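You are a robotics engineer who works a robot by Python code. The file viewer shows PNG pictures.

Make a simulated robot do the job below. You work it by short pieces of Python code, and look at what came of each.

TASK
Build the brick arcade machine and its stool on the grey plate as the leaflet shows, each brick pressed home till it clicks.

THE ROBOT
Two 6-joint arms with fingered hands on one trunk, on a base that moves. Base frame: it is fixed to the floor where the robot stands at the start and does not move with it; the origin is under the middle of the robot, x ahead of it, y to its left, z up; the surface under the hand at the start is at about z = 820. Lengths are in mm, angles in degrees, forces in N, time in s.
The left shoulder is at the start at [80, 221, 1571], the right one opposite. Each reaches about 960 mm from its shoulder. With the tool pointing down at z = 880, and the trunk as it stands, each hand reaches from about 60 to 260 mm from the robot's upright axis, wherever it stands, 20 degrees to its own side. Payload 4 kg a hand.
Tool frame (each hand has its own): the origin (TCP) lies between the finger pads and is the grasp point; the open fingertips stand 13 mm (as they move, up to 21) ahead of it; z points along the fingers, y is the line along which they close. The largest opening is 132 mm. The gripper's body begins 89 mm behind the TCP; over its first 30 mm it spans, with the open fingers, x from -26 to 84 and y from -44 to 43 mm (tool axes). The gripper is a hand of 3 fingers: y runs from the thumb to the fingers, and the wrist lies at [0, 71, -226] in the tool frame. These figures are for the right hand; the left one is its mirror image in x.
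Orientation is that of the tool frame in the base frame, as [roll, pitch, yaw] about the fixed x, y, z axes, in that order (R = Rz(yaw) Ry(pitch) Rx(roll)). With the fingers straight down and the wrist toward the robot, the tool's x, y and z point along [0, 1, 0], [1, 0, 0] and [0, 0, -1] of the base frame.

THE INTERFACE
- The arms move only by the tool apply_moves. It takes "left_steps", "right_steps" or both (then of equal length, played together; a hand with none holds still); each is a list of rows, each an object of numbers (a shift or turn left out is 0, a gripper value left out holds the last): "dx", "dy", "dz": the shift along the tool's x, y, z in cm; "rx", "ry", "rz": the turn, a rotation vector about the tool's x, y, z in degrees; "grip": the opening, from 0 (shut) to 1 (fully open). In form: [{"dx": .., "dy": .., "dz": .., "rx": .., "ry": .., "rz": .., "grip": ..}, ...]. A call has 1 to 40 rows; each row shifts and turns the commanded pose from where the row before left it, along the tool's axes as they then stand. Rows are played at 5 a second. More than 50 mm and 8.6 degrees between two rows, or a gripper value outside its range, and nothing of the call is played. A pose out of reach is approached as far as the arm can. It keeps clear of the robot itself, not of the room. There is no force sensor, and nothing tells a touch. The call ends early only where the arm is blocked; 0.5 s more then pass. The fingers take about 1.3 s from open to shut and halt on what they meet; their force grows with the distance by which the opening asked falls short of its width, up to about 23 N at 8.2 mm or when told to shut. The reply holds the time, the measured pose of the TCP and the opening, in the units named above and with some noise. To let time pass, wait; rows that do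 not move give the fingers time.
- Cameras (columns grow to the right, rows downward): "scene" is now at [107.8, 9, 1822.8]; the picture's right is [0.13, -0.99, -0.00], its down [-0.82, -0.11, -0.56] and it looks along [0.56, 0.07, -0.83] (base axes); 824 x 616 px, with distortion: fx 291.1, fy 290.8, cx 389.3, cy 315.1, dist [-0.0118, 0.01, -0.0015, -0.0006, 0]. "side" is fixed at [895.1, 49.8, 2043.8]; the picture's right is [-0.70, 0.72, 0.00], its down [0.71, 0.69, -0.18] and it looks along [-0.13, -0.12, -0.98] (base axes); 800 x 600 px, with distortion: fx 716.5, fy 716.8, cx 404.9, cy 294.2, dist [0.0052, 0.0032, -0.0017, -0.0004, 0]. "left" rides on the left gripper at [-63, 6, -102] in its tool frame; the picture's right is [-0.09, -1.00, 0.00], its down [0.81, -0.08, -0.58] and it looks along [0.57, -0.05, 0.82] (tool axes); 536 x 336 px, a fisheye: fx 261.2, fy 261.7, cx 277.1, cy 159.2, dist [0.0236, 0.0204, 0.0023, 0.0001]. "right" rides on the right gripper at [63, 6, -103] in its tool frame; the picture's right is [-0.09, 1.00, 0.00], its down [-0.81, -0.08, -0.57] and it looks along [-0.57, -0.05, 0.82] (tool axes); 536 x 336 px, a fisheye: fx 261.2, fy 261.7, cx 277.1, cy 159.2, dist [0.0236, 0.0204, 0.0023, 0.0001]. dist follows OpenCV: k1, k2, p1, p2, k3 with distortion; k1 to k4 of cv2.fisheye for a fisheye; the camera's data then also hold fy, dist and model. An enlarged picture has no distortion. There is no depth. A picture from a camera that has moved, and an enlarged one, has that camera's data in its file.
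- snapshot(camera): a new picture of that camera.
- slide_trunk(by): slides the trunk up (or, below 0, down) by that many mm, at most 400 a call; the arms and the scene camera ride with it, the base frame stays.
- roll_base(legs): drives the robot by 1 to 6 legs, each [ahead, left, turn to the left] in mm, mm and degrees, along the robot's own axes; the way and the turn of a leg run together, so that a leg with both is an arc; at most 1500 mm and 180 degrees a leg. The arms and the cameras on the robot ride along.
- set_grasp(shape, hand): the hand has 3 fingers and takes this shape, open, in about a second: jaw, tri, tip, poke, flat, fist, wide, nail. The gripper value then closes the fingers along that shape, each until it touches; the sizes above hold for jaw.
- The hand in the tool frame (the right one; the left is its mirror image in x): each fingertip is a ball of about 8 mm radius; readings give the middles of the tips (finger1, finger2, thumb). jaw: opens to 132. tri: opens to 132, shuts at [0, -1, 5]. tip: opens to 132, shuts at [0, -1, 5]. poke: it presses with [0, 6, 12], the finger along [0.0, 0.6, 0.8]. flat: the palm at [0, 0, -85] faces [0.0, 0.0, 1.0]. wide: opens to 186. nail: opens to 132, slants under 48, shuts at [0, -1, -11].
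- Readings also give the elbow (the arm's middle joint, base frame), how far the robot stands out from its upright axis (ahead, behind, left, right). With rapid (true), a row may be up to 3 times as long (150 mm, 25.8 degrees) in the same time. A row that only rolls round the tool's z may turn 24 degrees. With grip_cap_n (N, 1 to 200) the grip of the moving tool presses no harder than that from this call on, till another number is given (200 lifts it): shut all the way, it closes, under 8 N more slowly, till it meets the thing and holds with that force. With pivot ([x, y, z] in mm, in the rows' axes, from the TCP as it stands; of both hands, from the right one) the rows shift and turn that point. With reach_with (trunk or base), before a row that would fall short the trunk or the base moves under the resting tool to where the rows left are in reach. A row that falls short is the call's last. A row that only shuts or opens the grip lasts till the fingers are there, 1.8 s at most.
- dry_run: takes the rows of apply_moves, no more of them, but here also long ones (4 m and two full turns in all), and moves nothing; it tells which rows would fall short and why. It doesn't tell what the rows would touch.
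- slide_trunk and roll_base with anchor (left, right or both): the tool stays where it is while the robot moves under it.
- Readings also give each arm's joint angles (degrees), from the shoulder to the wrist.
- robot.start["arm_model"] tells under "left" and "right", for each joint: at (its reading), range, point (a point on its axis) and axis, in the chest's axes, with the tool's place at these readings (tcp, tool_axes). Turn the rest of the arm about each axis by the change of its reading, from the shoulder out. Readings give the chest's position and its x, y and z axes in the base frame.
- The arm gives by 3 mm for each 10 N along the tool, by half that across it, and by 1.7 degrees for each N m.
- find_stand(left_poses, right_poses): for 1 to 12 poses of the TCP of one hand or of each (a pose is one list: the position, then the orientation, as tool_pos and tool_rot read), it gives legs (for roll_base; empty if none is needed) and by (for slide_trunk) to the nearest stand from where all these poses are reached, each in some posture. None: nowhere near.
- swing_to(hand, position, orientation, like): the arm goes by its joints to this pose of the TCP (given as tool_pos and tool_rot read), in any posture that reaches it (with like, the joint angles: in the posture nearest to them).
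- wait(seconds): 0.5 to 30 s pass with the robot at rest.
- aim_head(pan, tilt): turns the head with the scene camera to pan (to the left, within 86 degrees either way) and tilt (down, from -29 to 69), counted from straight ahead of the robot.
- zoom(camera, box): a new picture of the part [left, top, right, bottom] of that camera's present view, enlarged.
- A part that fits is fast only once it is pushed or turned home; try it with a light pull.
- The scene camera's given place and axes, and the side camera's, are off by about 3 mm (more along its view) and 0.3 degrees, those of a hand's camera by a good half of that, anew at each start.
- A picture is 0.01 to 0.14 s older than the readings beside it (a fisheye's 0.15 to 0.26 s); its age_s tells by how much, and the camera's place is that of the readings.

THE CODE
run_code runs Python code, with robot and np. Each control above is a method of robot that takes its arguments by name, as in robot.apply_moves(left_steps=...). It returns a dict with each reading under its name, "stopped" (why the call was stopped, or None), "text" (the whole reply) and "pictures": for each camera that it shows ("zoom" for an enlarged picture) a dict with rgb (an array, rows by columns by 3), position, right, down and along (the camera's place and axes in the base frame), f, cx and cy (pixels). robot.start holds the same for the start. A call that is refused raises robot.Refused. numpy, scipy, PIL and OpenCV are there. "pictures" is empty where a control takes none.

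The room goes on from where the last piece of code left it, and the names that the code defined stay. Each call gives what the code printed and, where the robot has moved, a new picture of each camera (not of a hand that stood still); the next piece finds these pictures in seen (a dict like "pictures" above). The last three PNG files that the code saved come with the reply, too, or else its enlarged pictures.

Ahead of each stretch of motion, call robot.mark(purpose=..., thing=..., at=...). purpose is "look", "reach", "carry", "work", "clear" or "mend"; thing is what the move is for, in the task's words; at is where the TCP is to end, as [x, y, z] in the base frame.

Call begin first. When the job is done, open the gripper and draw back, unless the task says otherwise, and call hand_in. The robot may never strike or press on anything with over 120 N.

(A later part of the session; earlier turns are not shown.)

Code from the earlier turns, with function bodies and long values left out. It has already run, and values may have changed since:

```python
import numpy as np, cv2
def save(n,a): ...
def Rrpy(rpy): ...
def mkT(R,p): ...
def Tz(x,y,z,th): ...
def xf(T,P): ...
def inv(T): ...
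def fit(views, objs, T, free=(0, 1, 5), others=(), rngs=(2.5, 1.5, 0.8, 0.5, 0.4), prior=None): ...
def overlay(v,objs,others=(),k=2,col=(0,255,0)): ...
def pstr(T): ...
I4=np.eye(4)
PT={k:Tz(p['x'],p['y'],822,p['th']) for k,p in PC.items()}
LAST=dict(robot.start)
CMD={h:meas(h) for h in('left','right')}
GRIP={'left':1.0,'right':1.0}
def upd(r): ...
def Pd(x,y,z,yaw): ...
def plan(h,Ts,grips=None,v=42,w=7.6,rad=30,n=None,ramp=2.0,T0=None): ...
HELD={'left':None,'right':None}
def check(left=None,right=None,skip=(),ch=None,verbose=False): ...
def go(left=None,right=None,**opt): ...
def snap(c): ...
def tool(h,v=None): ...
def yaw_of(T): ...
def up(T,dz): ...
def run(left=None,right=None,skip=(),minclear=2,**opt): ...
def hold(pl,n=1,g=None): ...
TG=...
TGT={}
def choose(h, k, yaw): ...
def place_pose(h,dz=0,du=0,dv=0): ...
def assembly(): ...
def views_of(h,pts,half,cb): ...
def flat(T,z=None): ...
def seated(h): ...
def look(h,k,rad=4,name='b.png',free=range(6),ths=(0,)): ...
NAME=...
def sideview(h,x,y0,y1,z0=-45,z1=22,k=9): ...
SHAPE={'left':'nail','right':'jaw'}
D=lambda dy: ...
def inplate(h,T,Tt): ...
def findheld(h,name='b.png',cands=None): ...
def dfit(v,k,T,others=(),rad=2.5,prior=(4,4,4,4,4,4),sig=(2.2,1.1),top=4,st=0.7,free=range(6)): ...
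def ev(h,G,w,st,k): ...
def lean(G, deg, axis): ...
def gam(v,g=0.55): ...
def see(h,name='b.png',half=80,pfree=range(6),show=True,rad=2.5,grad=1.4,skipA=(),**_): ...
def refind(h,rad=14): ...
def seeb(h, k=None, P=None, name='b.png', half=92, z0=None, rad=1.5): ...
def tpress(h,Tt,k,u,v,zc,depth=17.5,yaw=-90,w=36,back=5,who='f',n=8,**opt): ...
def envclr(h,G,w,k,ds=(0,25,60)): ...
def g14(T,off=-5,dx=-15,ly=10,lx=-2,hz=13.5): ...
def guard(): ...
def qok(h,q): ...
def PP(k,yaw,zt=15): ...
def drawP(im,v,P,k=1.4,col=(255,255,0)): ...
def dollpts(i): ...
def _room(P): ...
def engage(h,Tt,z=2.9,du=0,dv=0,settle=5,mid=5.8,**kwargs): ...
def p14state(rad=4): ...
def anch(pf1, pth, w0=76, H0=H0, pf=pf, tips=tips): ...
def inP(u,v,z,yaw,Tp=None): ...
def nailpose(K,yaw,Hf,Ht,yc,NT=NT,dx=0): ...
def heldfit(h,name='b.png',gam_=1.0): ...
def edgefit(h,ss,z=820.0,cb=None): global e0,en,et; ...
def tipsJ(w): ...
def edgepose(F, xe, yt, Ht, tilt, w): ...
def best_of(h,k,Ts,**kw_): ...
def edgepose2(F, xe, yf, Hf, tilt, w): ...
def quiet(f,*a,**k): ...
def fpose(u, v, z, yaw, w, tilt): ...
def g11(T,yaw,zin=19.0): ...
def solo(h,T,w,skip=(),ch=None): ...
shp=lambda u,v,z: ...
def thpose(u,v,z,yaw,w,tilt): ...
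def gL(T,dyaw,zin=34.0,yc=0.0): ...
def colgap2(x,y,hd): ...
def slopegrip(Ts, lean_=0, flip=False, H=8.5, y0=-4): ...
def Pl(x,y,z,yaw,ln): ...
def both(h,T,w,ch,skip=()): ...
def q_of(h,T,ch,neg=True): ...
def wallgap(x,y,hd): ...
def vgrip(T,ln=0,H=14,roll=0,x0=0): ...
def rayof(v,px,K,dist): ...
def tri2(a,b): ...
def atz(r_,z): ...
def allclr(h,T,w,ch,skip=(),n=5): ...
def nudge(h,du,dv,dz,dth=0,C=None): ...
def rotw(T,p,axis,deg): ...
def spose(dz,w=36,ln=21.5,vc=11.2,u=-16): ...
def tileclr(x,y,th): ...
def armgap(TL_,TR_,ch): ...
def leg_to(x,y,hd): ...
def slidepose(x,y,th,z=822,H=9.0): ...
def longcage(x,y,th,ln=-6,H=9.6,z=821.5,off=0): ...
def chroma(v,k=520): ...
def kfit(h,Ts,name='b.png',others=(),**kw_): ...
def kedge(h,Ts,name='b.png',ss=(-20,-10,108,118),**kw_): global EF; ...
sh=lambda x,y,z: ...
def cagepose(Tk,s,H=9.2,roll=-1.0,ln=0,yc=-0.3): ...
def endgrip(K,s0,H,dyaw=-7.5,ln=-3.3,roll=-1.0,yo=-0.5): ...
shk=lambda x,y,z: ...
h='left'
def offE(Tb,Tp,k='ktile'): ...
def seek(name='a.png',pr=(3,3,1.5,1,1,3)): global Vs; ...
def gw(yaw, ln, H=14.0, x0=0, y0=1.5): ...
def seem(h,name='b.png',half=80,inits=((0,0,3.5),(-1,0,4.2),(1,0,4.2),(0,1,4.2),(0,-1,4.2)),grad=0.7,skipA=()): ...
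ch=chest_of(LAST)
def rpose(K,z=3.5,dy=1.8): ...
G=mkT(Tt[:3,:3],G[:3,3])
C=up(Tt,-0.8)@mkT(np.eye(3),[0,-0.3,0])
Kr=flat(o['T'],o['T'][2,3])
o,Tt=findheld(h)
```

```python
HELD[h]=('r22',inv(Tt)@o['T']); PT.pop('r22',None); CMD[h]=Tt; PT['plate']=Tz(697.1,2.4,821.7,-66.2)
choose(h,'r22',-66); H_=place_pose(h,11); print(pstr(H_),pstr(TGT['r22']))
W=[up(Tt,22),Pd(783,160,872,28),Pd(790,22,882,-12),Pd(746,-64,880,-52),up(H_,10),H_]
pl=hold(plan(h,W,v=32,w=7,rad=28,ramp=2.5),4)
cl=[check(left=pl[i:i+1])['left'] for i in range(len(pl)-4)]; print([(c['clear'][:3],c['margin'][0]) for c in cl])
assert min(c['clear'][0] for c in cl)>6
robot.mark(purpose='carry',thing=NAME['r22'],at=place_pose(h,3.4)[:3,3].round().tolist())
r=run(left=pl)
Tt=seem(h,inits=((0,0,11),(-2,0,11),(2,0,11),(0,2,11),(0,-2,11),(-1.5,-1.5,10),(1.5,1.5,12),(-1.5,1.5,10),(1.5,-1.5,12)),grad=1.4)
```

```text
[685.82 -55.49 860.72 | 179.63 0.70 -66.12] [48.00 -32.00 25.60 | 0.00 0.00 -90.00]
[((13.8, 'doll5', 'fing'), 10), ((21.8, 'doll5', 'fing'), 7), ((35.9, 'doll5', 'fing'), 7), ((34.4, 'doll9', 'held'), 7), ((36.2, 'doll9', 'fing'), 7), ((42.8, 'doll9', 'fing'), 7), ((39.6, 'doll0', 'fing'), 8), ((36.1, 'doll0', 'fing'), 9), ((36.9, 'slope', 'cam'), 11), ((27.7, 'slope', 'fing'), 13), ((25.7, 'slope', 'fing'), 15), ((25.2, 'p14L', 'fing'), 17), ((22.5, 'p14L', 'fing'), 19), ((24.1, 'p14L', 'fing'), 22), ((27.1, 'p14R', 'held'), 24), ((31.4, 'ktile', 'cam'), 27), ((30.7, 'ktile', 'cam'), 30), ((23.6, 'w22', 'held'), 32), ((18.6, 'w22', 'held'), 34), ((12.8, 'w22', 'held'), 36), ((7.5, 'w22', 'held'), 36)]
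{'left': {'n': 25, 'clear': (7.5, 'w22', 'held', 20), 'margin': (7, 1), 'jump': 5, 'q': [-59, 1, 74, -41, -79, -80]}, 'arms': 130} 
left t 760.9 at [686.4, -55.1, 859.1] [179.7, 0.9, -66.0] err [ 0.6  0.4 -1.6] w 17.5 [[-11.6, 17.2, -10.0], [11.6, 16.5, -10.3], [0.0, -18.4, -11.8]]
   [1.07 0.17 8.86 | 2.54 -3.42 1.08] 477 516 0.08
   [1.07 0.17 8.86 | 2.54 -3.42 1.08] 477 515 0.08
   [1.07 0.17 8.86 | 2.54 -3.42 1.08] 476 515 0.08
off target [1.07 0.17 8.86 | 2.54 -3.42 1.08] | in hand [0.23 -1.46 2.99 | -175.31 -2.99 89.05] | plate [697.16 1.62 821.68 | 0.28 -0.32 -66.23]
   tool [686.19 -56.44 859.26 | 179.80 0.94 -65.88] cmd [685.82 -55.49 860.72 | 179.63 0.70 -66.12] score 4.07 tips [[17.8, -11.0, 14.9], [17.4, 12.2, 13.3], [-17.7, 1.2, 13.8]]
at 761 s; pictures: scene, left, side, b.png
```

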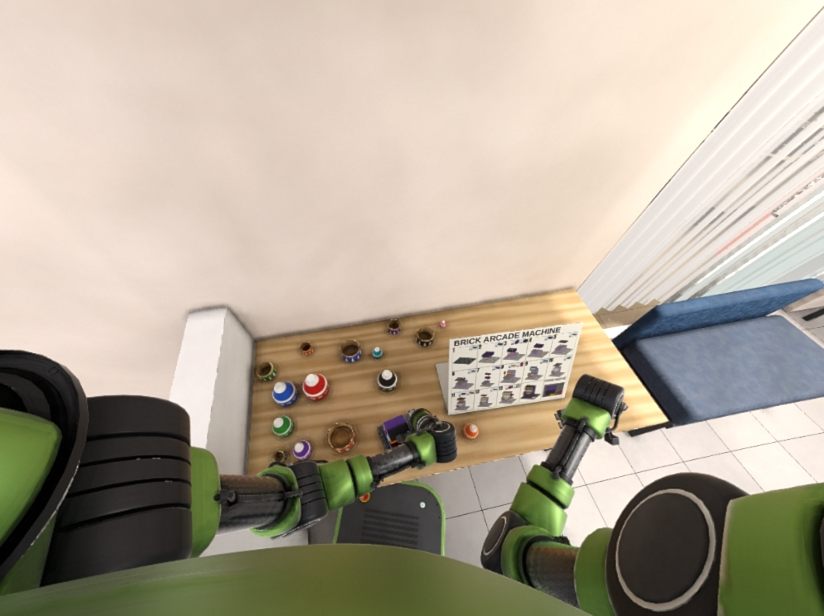

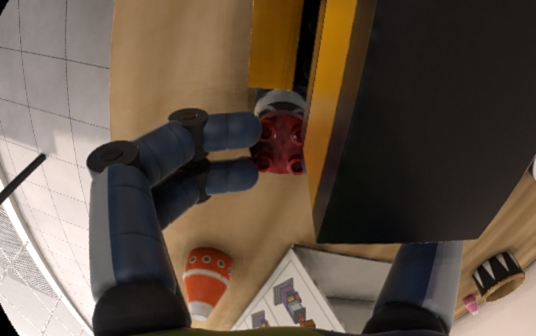

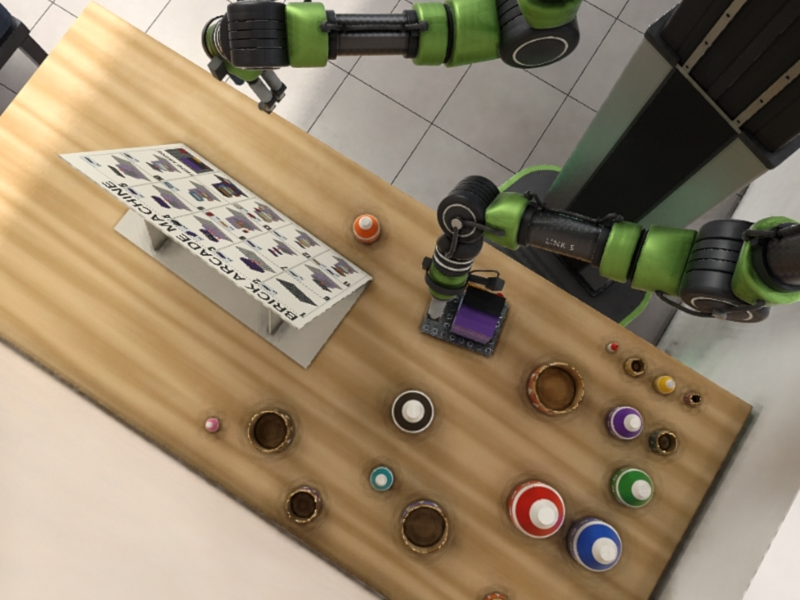

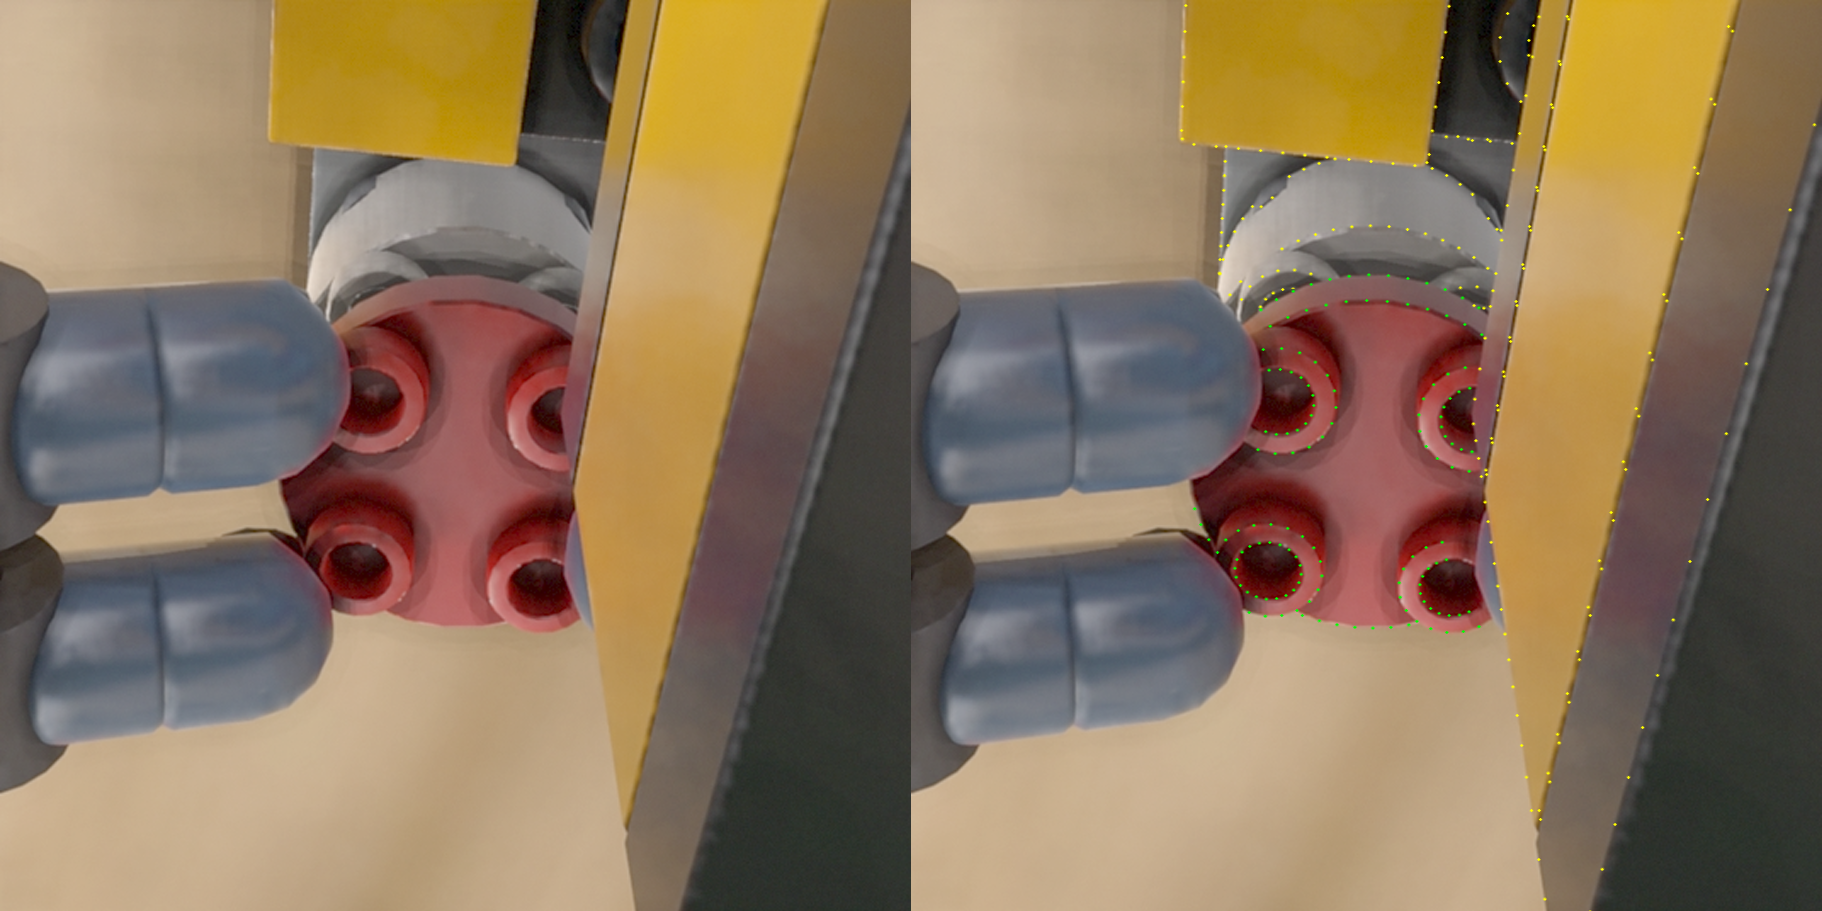

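```python
Gr=mkT(Rrpy([-179.30,-0.37,90.08]),[-0.39,-1.70,2.42])
def seer(inits,G=None,name='b.png',Tb0=None):
    cb=snap(h); Tt=tool(h,cb); k='r22'; Tb=Tb0 if Tb0 is not None else Tt@(HELD[h][1] if G is None else G); c=xf(Tb,[0,0,3])
    V=views_of(h,[c],80,cb); Vw=views_of(h,[c],150,cb); Vw[0]['w']=1.5; Vs=views_of(h,[c],50,cb); A=[a for a in assembly() if a[0]!=k]; R=[]; Pf=flat(PT['plate'])
    for d in inits:
        T0=mkT(Pf[:3,:3],Tb[:3,3]-Pf[:3,:3]@(np.array(TG[k][:3])+d))
        Tp,ip=fit(V+Vw,A,T0,free=(0,1,2,5),rngs=(1.2,0.8,0.5),others=[(k,Tb)],prior=(3,3,3,0.4,0.4,3))
        Tp,ip=fit(V+Vw,A,Tp,free=range(6),rngs=(0.5,0.35,0.3,0.25),others=[(k,Tb)],prior=(3,3,3,0.4,0.4,3)); R.append((ip['n']-200*ip['med'],Tp,ip))
    R.sort(key=lambda a:-a[0]); _,Tp,ip=R[0]; AA=[(n,Tp@T) for n,T in A]; vg=gam(Vs[0])
    T1,sc=dfit(vg,k,Tb,others=AA,rad=1.4,top=3,prior=(3,3,3,3,3,3))
    T2,i2=fit(Vs+V,[(k,I4)],T1,free=range(6),rngs=(0.5,0.35,0.3),others=AA,prior=[3,3,3,3,3,3])
    print('plate',pstr(Tp),ip['n'],ip['nvis'],ip['med'],'tool',pstr(Tt),'cmd',pstr(CMD[h]))
    for T in (T1,T2): print('  off',pstr(offE(T,Tp,k)),'in hand',pstr(inv(Tt)@T))
    print('  ',float(sc[0]),i2['n'],i2['nvis'],i2['med']); PT['plate']=Tp; see.E=offE(T2,Tp,k); seer.T=T2
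    if HELD[h]: HELD[h]=(k,inv(Tt)@T2)
    a=overlay(vg,[(k,T2)],AA,k=1.5); b=overlay(vg,AA,[(k,T2)],k=1.5,col=(255,255,0)); raw=cv2.resize(vg['rgb'],None,fx=1.5,fy=1.5,interpolation=cv2.INTER_CUBIC)
    save(name,np.hstack([raw,np.where((a!=raw).any(2,keepdims=True),a,b)])); return Tt
Tt=seer([(0.5,0,9.5),(1,0,9)],G=Gr)
```

```text
plate [697.16 1.63 821.67 | 0.28 -0.31 -66.23] 477 518 0.08 tool [686.19 -56.44 859.26 | 179.80 0.94 -65.88] cmd [685.82 -55.49 860.72 | 179.63 0.70 -66.12]
  off [1.07 0.21 9.03 | 2.75 -3.87 1.04] in hand [0.23 -1.50 2.84 | -174.87 -3.19 89.06]
  off [1.06 0.32 8.93 | 3.36 -3.63 1.27] in hand [0.22 -1.61 2.94 | -175.10 -3.80 88.78]
   4.19 269 284 0.01
at 761 s; pictures: b.png
```

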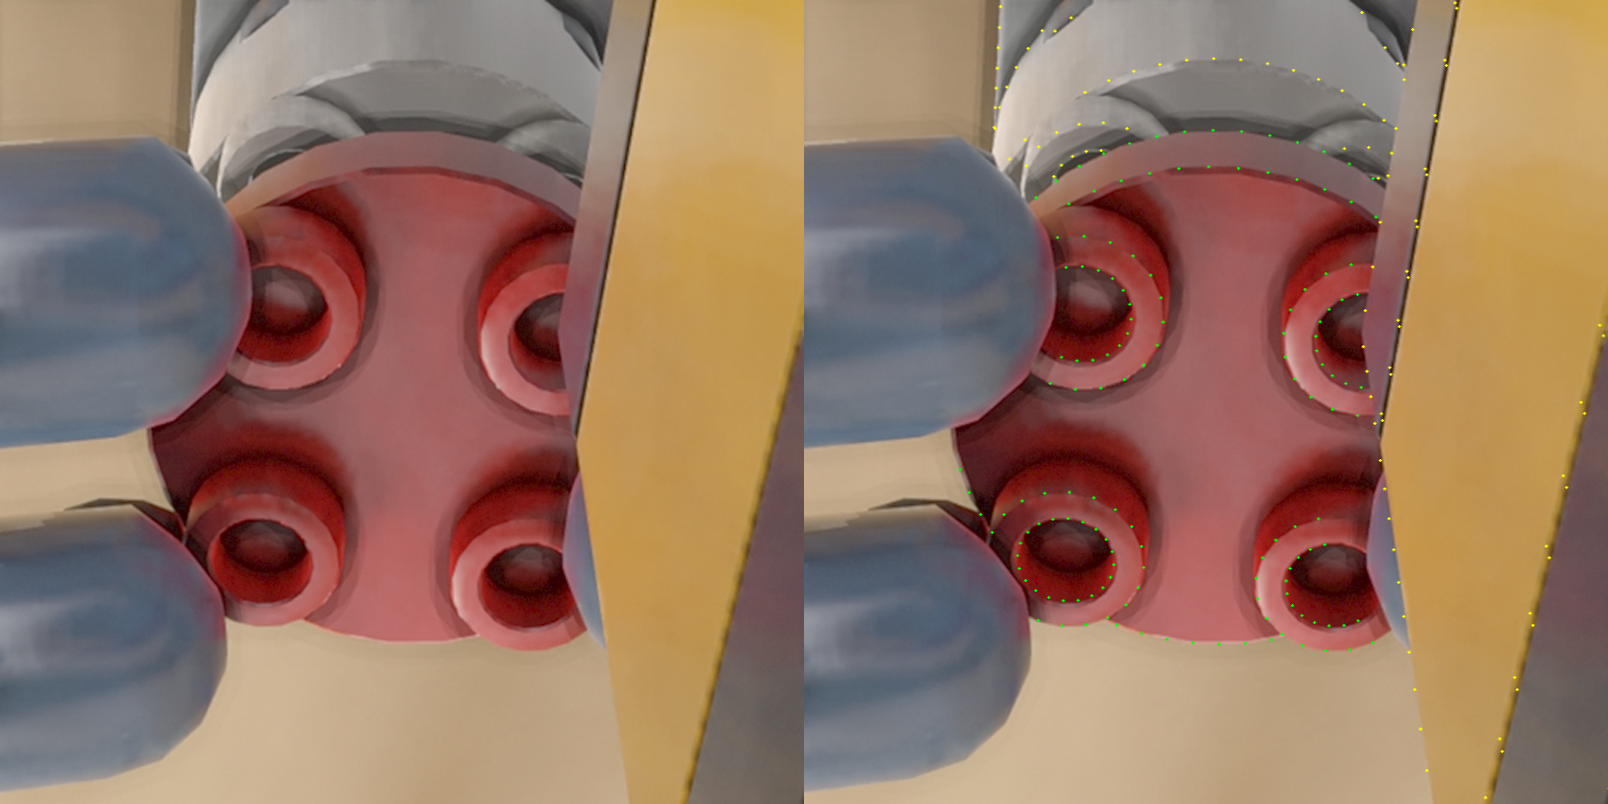

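```python
CMD[h]=Tt; A_=place_pose(h,6.3); print(pstr(A_),allclr(h,A_,18,ch,skip=('w22',),n=2))
go(left=hold(plan(h,[A_],n=3,ramp=1),3))
Tt=seer([(0,0,6.3),(-1.5,0,6.3),(1.5,0,6.3),(0,1.5,6.3),(0,-1.5,6.3)])
```

```text
[685.71 -55.67 856.72 | 176.38 4.51 -67.42] [(12.8, 'k34', 'fing', 1), (13.0, 'otile', 'fing', 1)]
left t 762.2 at [685.7, -55.6, 856.4] [176.4, 4.5, -67.8] err [-0.   0.1 -0.3] w 17.5 [[-11.6, 17.2, -10.0], [11.6, 16.5, -10.3], [0.0, -18.4, -11.8]]
plate [696.78 2.91 821.38 | 0.20 -0.24 -66.17] 433 448 0.05 tool [685.49 -55.06 856.31 | 176.56 4.57 -67.65] cmd [685.71 -55.67 856.72 | 176.38 4.51 -67.42]
  off [0.09 0.02 7.00 | 0.64 1.90 -0.45] in hand [-0.36 -1.78 2.18 | -177.02 -4.21 88.92]
  off [0.37 -0.16 6.35 | -0.21 2.05 -0.62] in hand [-0.02 -1.65 2.81 | -177.19 -3.38 89.14]
   4.26 161 174 0.01
at 762 s; pictures: scene, left, side, b.png
```

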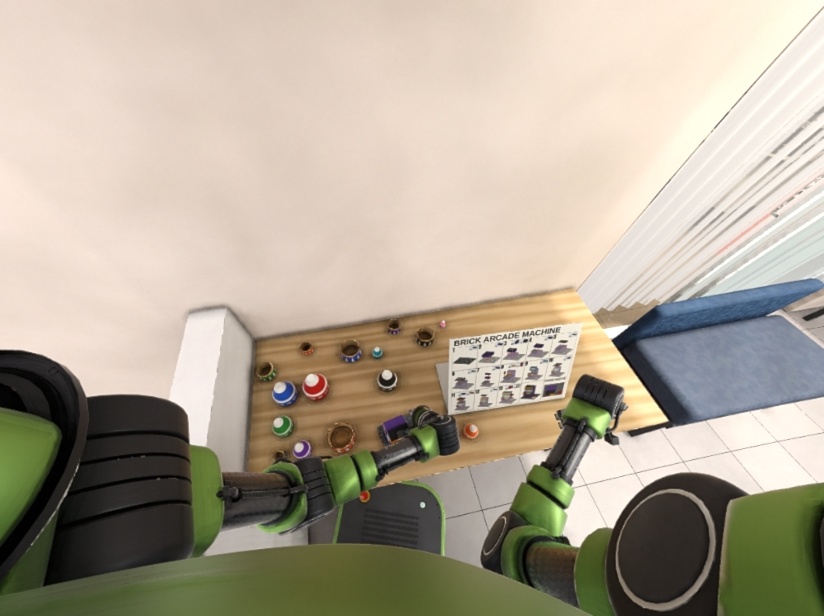

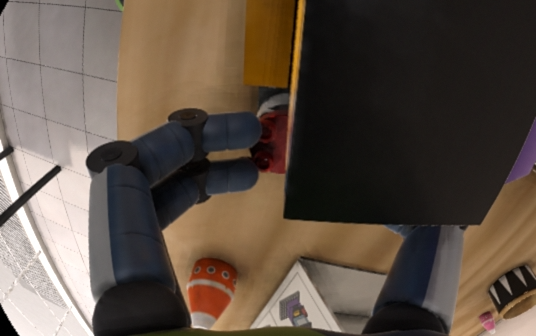

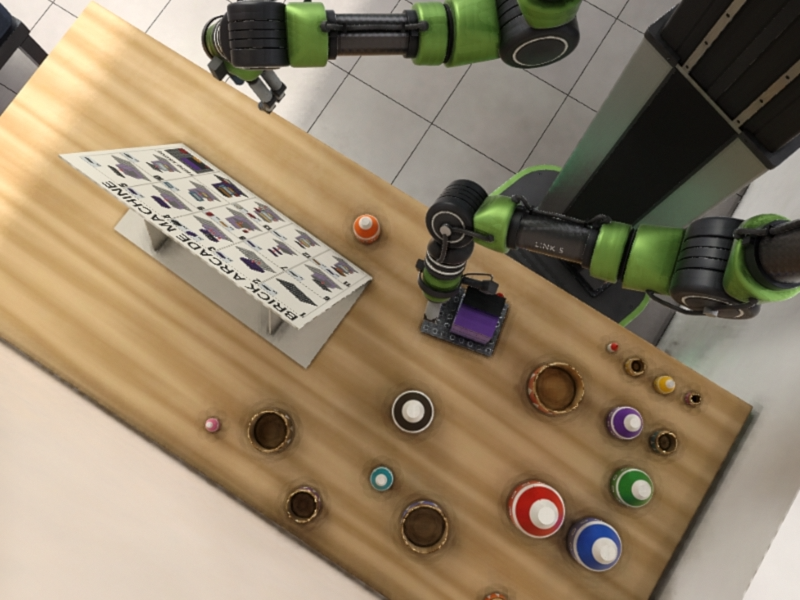

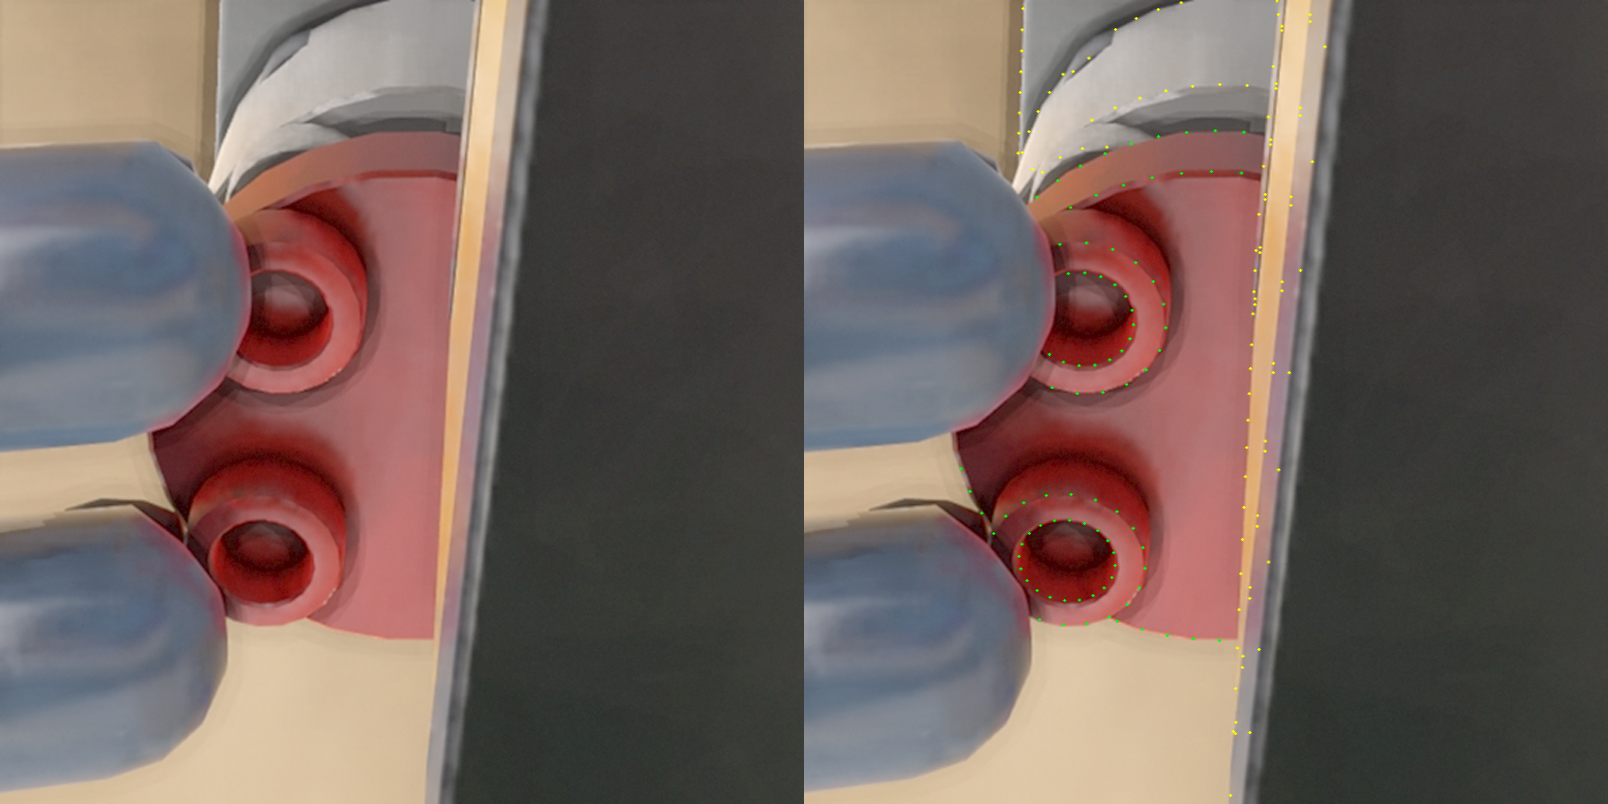

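```python
CMD[h]=Tt
go(left=hold(plan(h,[nudge(h,-0.2,0.1,-3.5,0.3)],n=3,ramp=1),4))
Tt=seer([(0,0,3.6),(-1,0,4.2),(1,0,4.2),(0,1,4.2),(0,-1,4.2)])
```

```text
left t 763.7 at [685.3, -55.3, 854.1] [176.4, 4.5, -67.7] err [-0.2 -0.5  1.3] w 17.7 [[-11.6, 17.2, -10.0], [11.6, 16.5, -10.3], [0.0, -18.4, -11.8]]
plate [697.40 2.77 820.91 | 0.16 -0.33 -66.17] 418 428 0.04 tool [686.51 -54.76 852.77 | 176.53 4.52 -67.63] cmd [685.50 -54.84 852.81 | 176.56 4.57 -67.35]
  off [0.06 0.29 3.51 | -0.44 1.71 -0.41] in hand [-0.17 -1.57 2.49 | -176.80 -3.10 88.96]
  off [-0.05 0.47 3.63 | 0.51 2.47 -0.51] in hand [-0.29 -1.74 2.36 | -177.56 -4.05 89.01]
   4.26 156 172 0.01
at 764 s; pictures: scene, left, side, b.png
```

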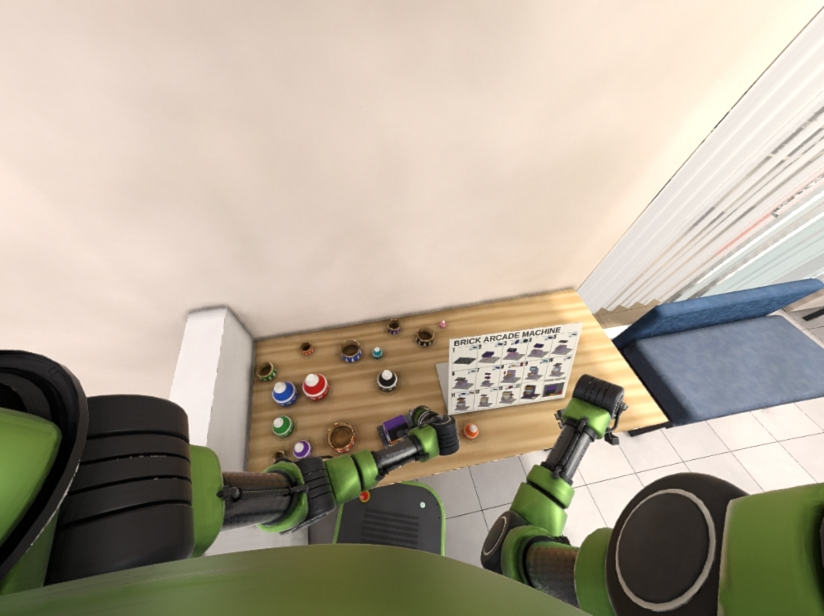

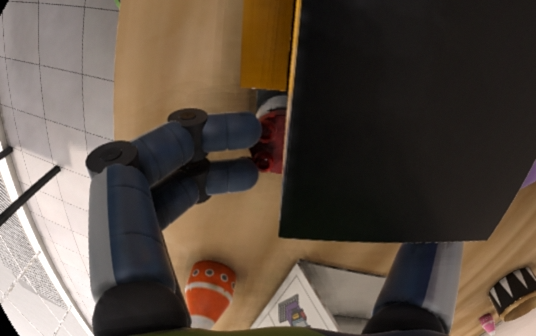

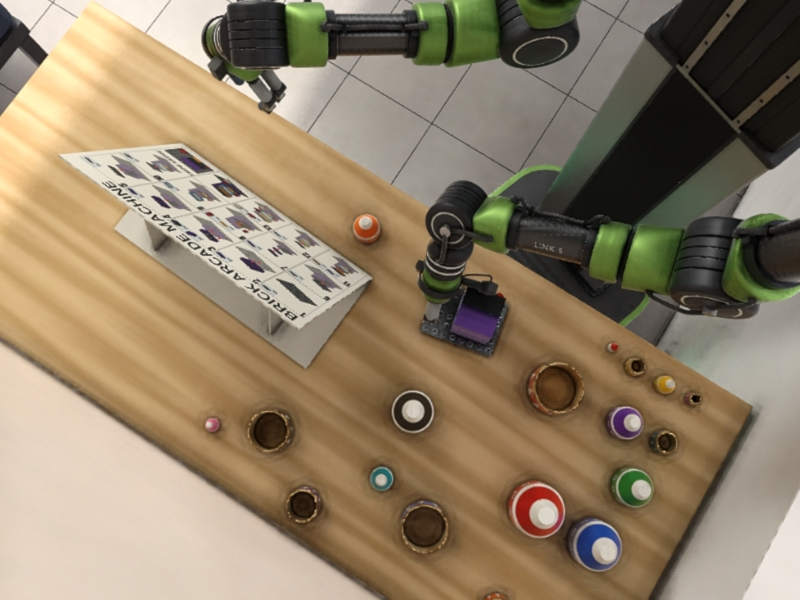

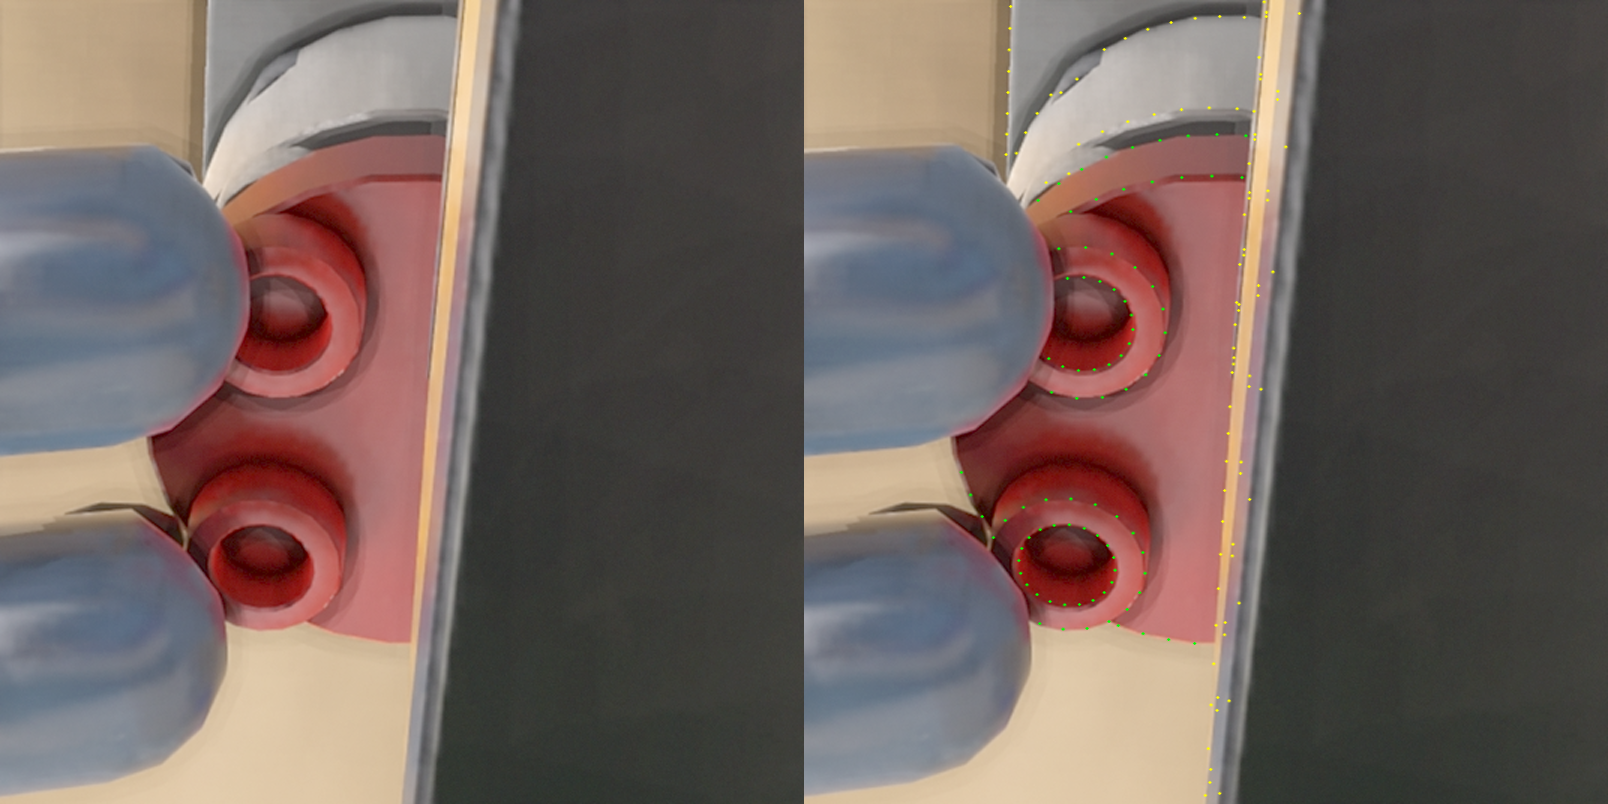

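```python
CMD[h]=Tt; C=nudge(h,0,-0.2,-0.3)
robot.mark(purpose='clear',thing=NAME['r22'],at=up(C,28)[:3,3].round().tolist())
go(left=[(C,None),(C,25/132)],grip_cap_n=200); seated(h)
PT['plate']=flat(PT['plate'],PT['plate'][2,3]); zc=44.2
A_=thpose(48,-32,zc+8,0,14,3); U_=up(A_,7)
SHAPE[h]='jaw'; print(pstr(U_),[allclr(h,U_,w,ch,n=1) for w in (14,60,100,132)]); SHAPE[h]='nail'
r=run(left=plan(h,[up(C,12),U_],v=10,rad=5,ramp=1.5),skip=('r22','w22'))
Tt=seer([(0,0,3.5),(1,0,3.5),(-1,0,3.5),(0,1,3.5),(0,-1,3.5)],Tb0=PT['plate']@Tz(0,0,3.5,0)@TGT['r22'])
```

```text
left t 764.9 at [685.4, -55.1, 853.7] [176.4, 4.5, -67.8] err [-0.9 -0.3  1.2] w 24.3 [[-12.0, 19.9, -10.1], [11.2, 20.2, -10.8], [0.2, -21.0, -11.9]]
[673.09 -60.45 884.28 | -177.00 0.00 -66.17] [[(14.6, 'r22', 'fing', 2)], [(17.5, 'slope', 'fing', 14)], [(17.5, 'slope', 'fing', 14)], [(19.0, 'slope', 'fing', 14)]]
{'left': {'n': 6, 'clear': (11.2, 'ktile', 'cam', 0), 'margin': (31, 4), 'jump': 2, 'q': [-64, -1, 79, -43, -84, -79]}, 'arms': 100} 
left t 766.7 at [671.7, -60.8, 884.7] [-177.1, 0.0, -66.0] err [-1.4 -0.4  0.4] w 24.2 [[-12.0, 19.9, -10.1], [11.2, 20.2, -10.8], [0.2, -21.0, -11.9]]
plate [697.41 2.99 821.64 | 0.38 0.00 -66.04] 1281 1311 0.18 tool [672.93 -60.13 885.39 | -177.10 0.04 -65.84] cmd [673.09 -60.45 884.28 | -177.00 0.00 -66.17]
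  off [0.13 0.11 3.64 | -1.03 2.38 -0.32] in hand [0.47 -14.15 35.48 | 177.68 3.54 90.48]
  off [0.18 0.11 3.55 | -1.06 2.29 -0.36] in hand [0.52 -14.14 35.57 | 177.77 3.57 90.52]
   4.74 440 458 0.0
at 767 s; pictures: scene, left, side, b.png
```

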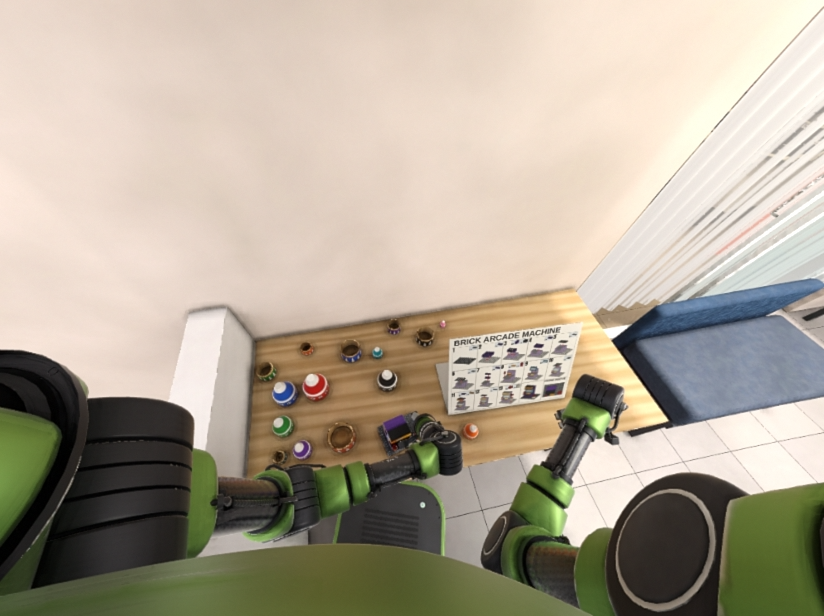

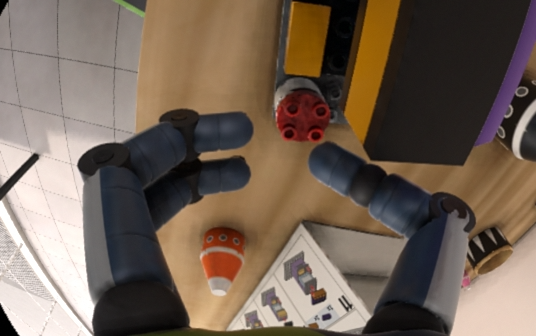

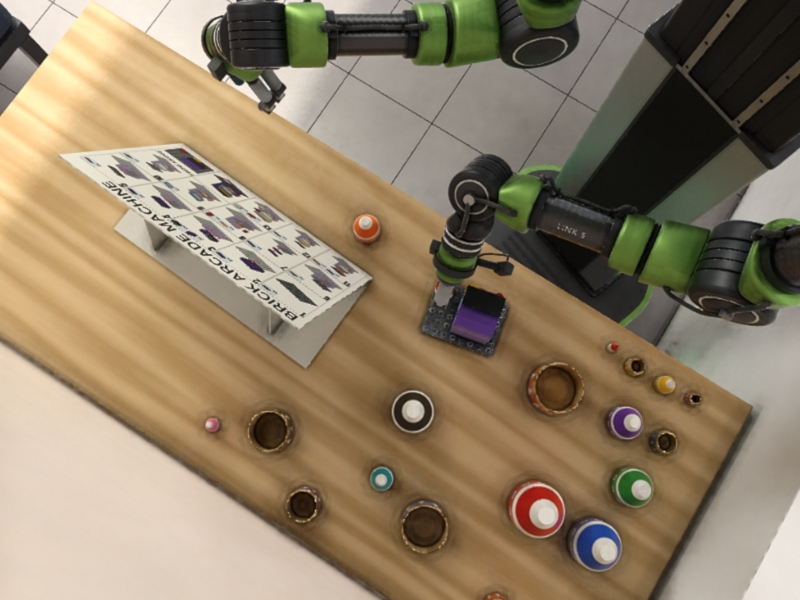

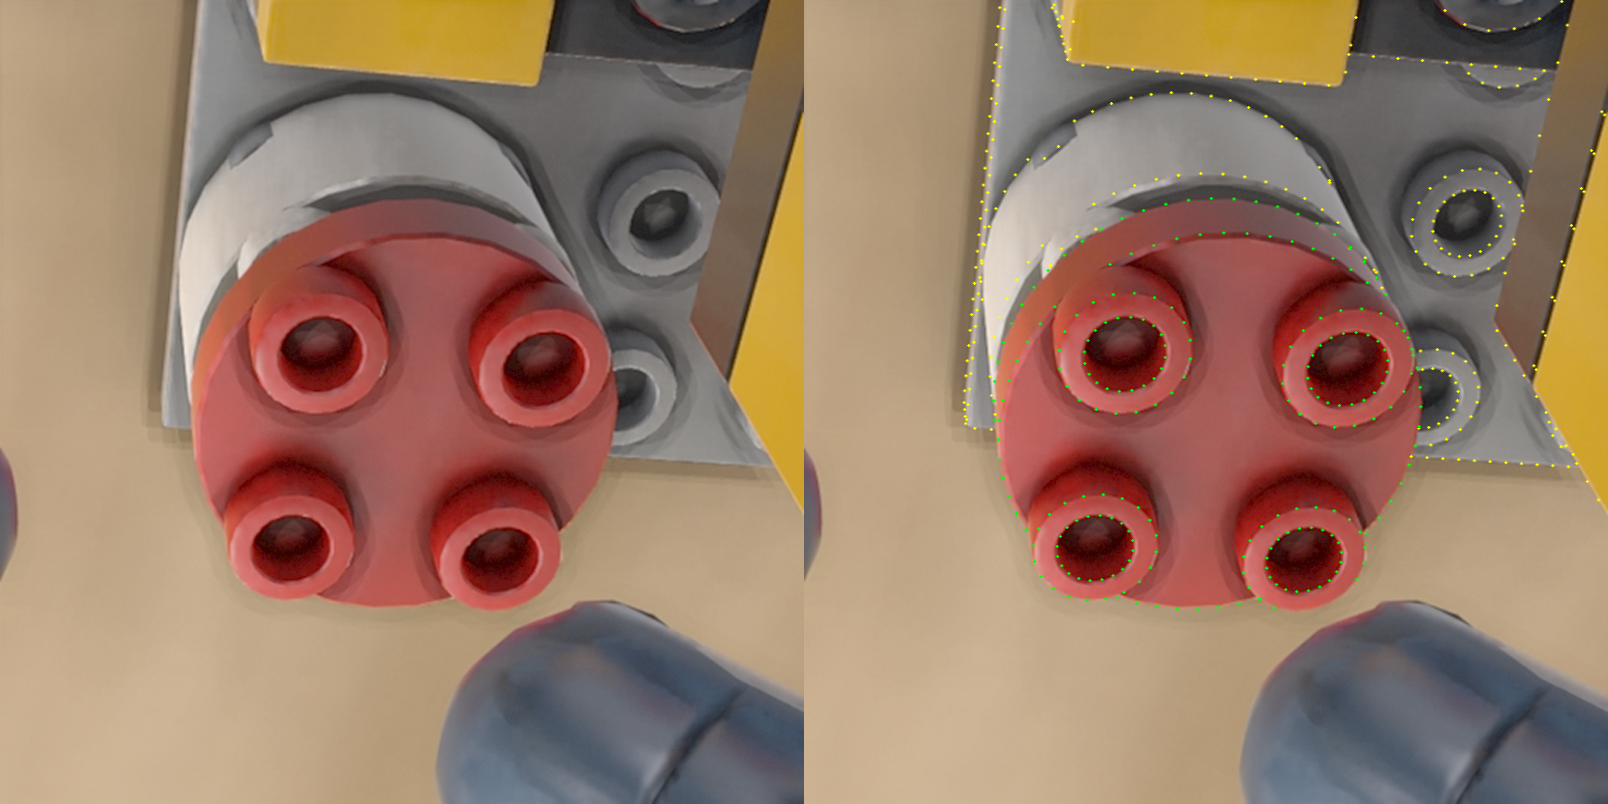

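```python
CMD[h]=Tt; PT['plate']=flat(PT['plate'],PT['plate'][2,3])
A_=thpose(48,-32,zc+4,0,14,3)
robot.mark(purpose='reach',thing=NAME['r22'],at=A_[:3,3].round().tolist())
upd(robot.set_grasp(shape='jaw',hand=h)); GRIP[h]=1.0; SHAPE[h]='jaw'
print(inplate(h,PT['plate'],Tt).tolist())
M_=thpose(48,-32,zc+14,0,14,3)
r=go(left=hold([(M_,14/132)]+plan(h,[A_],n=3,ramp=1,T0=M_),4))
Tt=seer([(0,0,3.5),(1,0,3.5),(-1,0,3.5),(0,1,3.5),(0,-1,3.5)],Tb0=PT['plate']@Tz(0,0,3.5,0)@TGT['r22'])
print(inplate(h,PT['plate'],Tt).tolist())
```

```text
[[35.8, -121.1, 53.7], [59.8, -119.4, 53.8], [47.3, 23.8, 61.8]]
left t 769.8 at [671.3, -61.4, 873.5] [-177.1, 0.1, -66.0] err [-1.9 -1.1  0.6] w 22.8 [[-12.6, 17.3, 3.7], [11.6, 17.9, 4.0], [0.1, -15.7, 2.5]]
plate [696.77 2.39 822.73 | 0.71 -0.27 -67.30] 670 1269 0.18 tool [672.24 -60.82 872.86 | -177.10 0.07 -65.92] cmd [673.24 -60.28 872.92 | -177.00 0.00 -66.04]
  off [0.41 -4.07 2.30 | -0.30 0.64 -0.96] in hand [-0.28 -9.47 22.95 | 179.81 2.48 92.33]
  off [0.48 -4.13 2.19 | -0.70 0.62 -0.98] in hand [-0.21 -9.41 23.06 | 179.83 2.88 92.36]
   4.32 325 338 0.0
[[36.9, -63.8, 46.2], [61.1, -63.9, 45.7], [48.8, -30.6, 48.6]]
at 770 s; pictures: scene, left, side, b.png
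```

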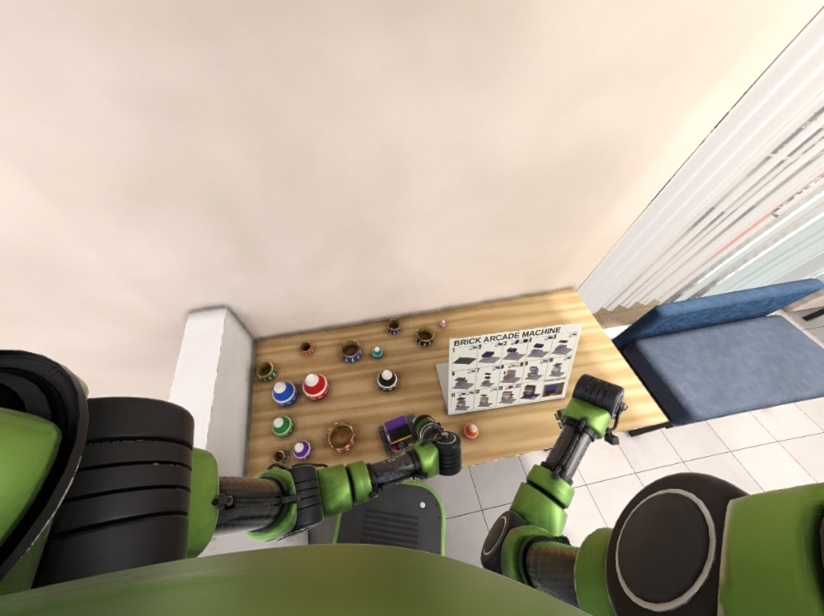

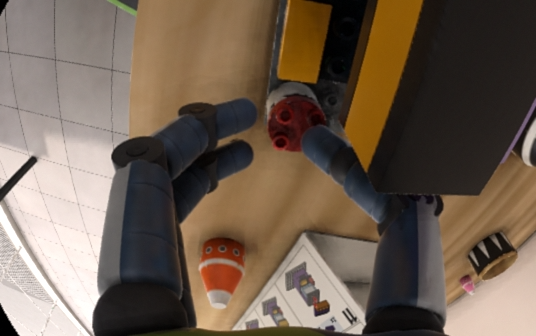

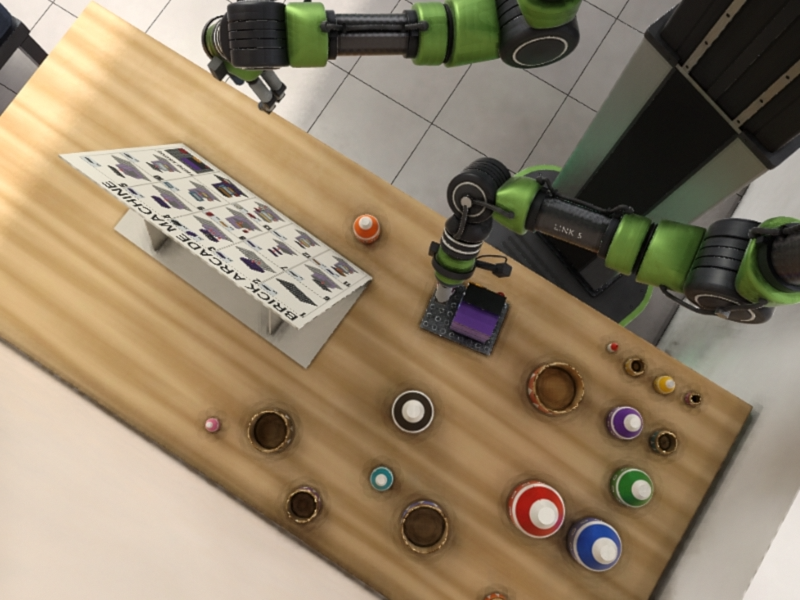

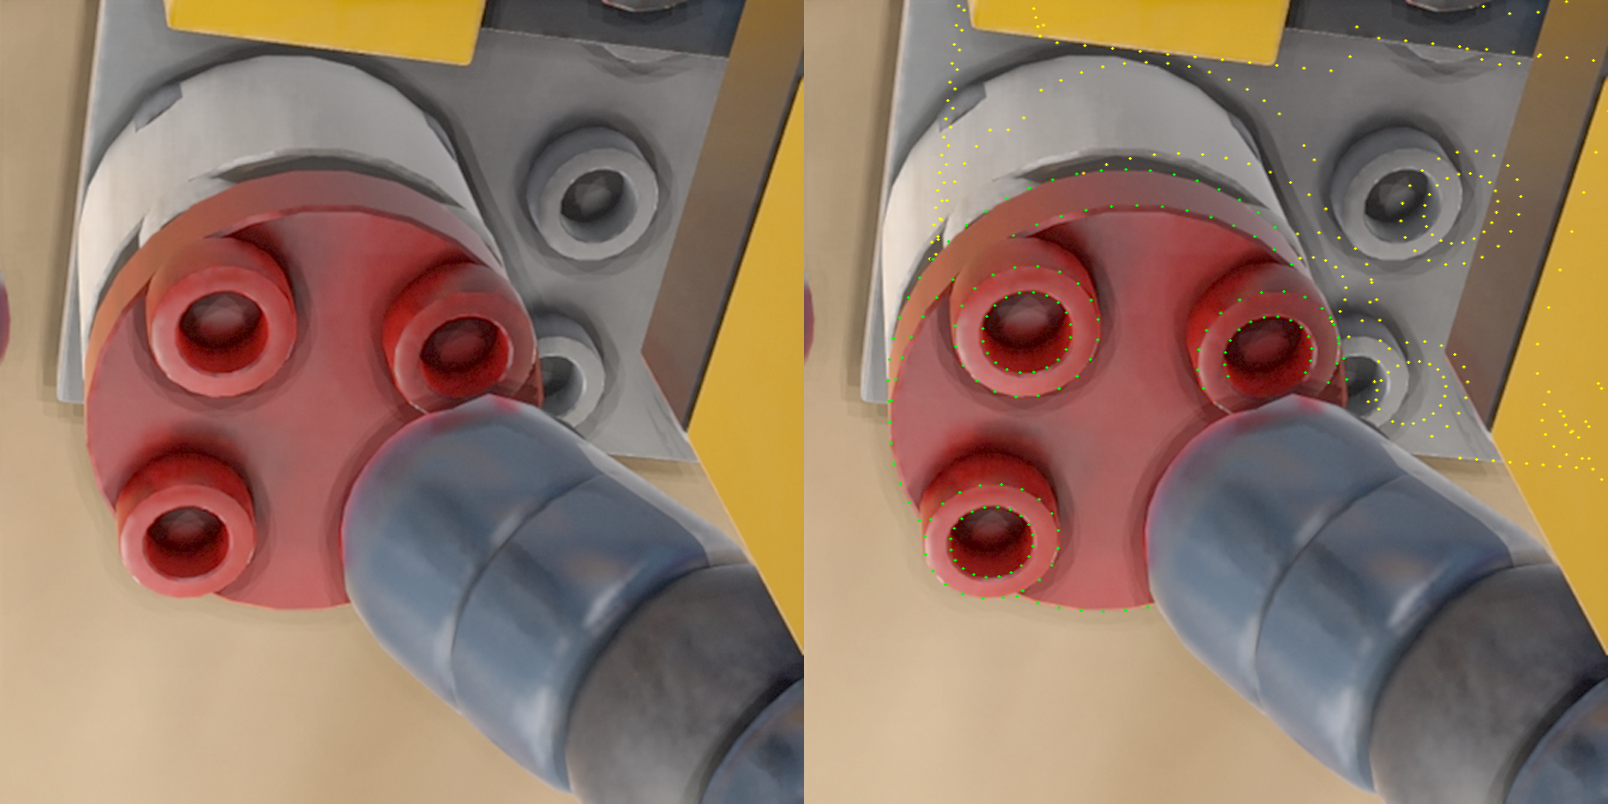

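```python
r=upd(robot.snapshot(camera='left')); print(r['time_s'],r['left_gripper_width'],r['left_fingertips'],r['left_tool_pos'])
Tb0=seer.T.copy(); PT['plate']=Tz(695,2,821.7,yaw_of(Tb0)+90)
Tt=seer([(0,0,3.5),(1,0,3.5),(-1,0,3.5),(0,1,3.5),(0,-1,3.5)],Tb0=Tb0)
print(inplate(h,PT['plate'],Tt).tolist())
save('a.png',np.vstack([sideview('left',0,-55,15,z0=-35,z1=30,k=9)]))
```

```text
Traceback (most recent call last):
  File "code445", line 1, in <module>
    r=upd(robot.snapshot(camera='left')); print(r['time_s'],r['left_gripper_width'],r['left_fingertips'],r['left_tool_pos'])
                                                ~^^^^^^^^^^
KeyError: 'time_s'
at 770 s; pictures: none, as the robot has not moved
```

```python
print(r.keys(),r.get('text')); print(LAST['left_gripper_width'],LAST['left_fingertips'])
Tb0=seer.T.copy(); PT['plate']=Tz(695,2,821.7,yaw_of(Tb0)+90)
Tt=seer([(0,0,3.5),(1,0,3.5),(-1,0,3.5),(0,1,3.5),(0,-1,3.5)],Tb0=Tb0)
print(inplate(h,PT['plate'],Tt).tolist())
save('a.png',np.vstack([sideview('left',0,-55,15,z0=-35,z1=30,k=9)]))
```

```text
dict_keys(['stopped', 'text', 'taken', 'pictures']) taken
22.8 [[-12.6, 17.3, 3.7], [11.6, 17.9, 4.0], [0.1, -15.7, 2.5]]
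plate [693.67 0.25 821.58 | 0.13 -0.11 -68.40] 1154 1174 0.16 tool [672.24 -60.82 872.86 | -177.10 0.07 -65.92] cmd [673.24 -60.28 872.92 | -177.00 0.00 -66.04]
  off [0.23 0.26 3.19 | 0.23 0.46 0.16] in hand [-0.23 -9.47 22.97 | 179.85 2.53 92.32]
  off [0.19 0.21 3.18 | -0.04 0.60 0.11] in hand [-0.26 -9.43 22.98 | 179.71 2.81 92.38]
   4.46 321 336 0.0
[[37.1, -59.9, 46.8], [61.3, -59.5, 46.4], [48.4, -26.5, 49.5]]
at 770 s; pictures: b.png, a.png
```

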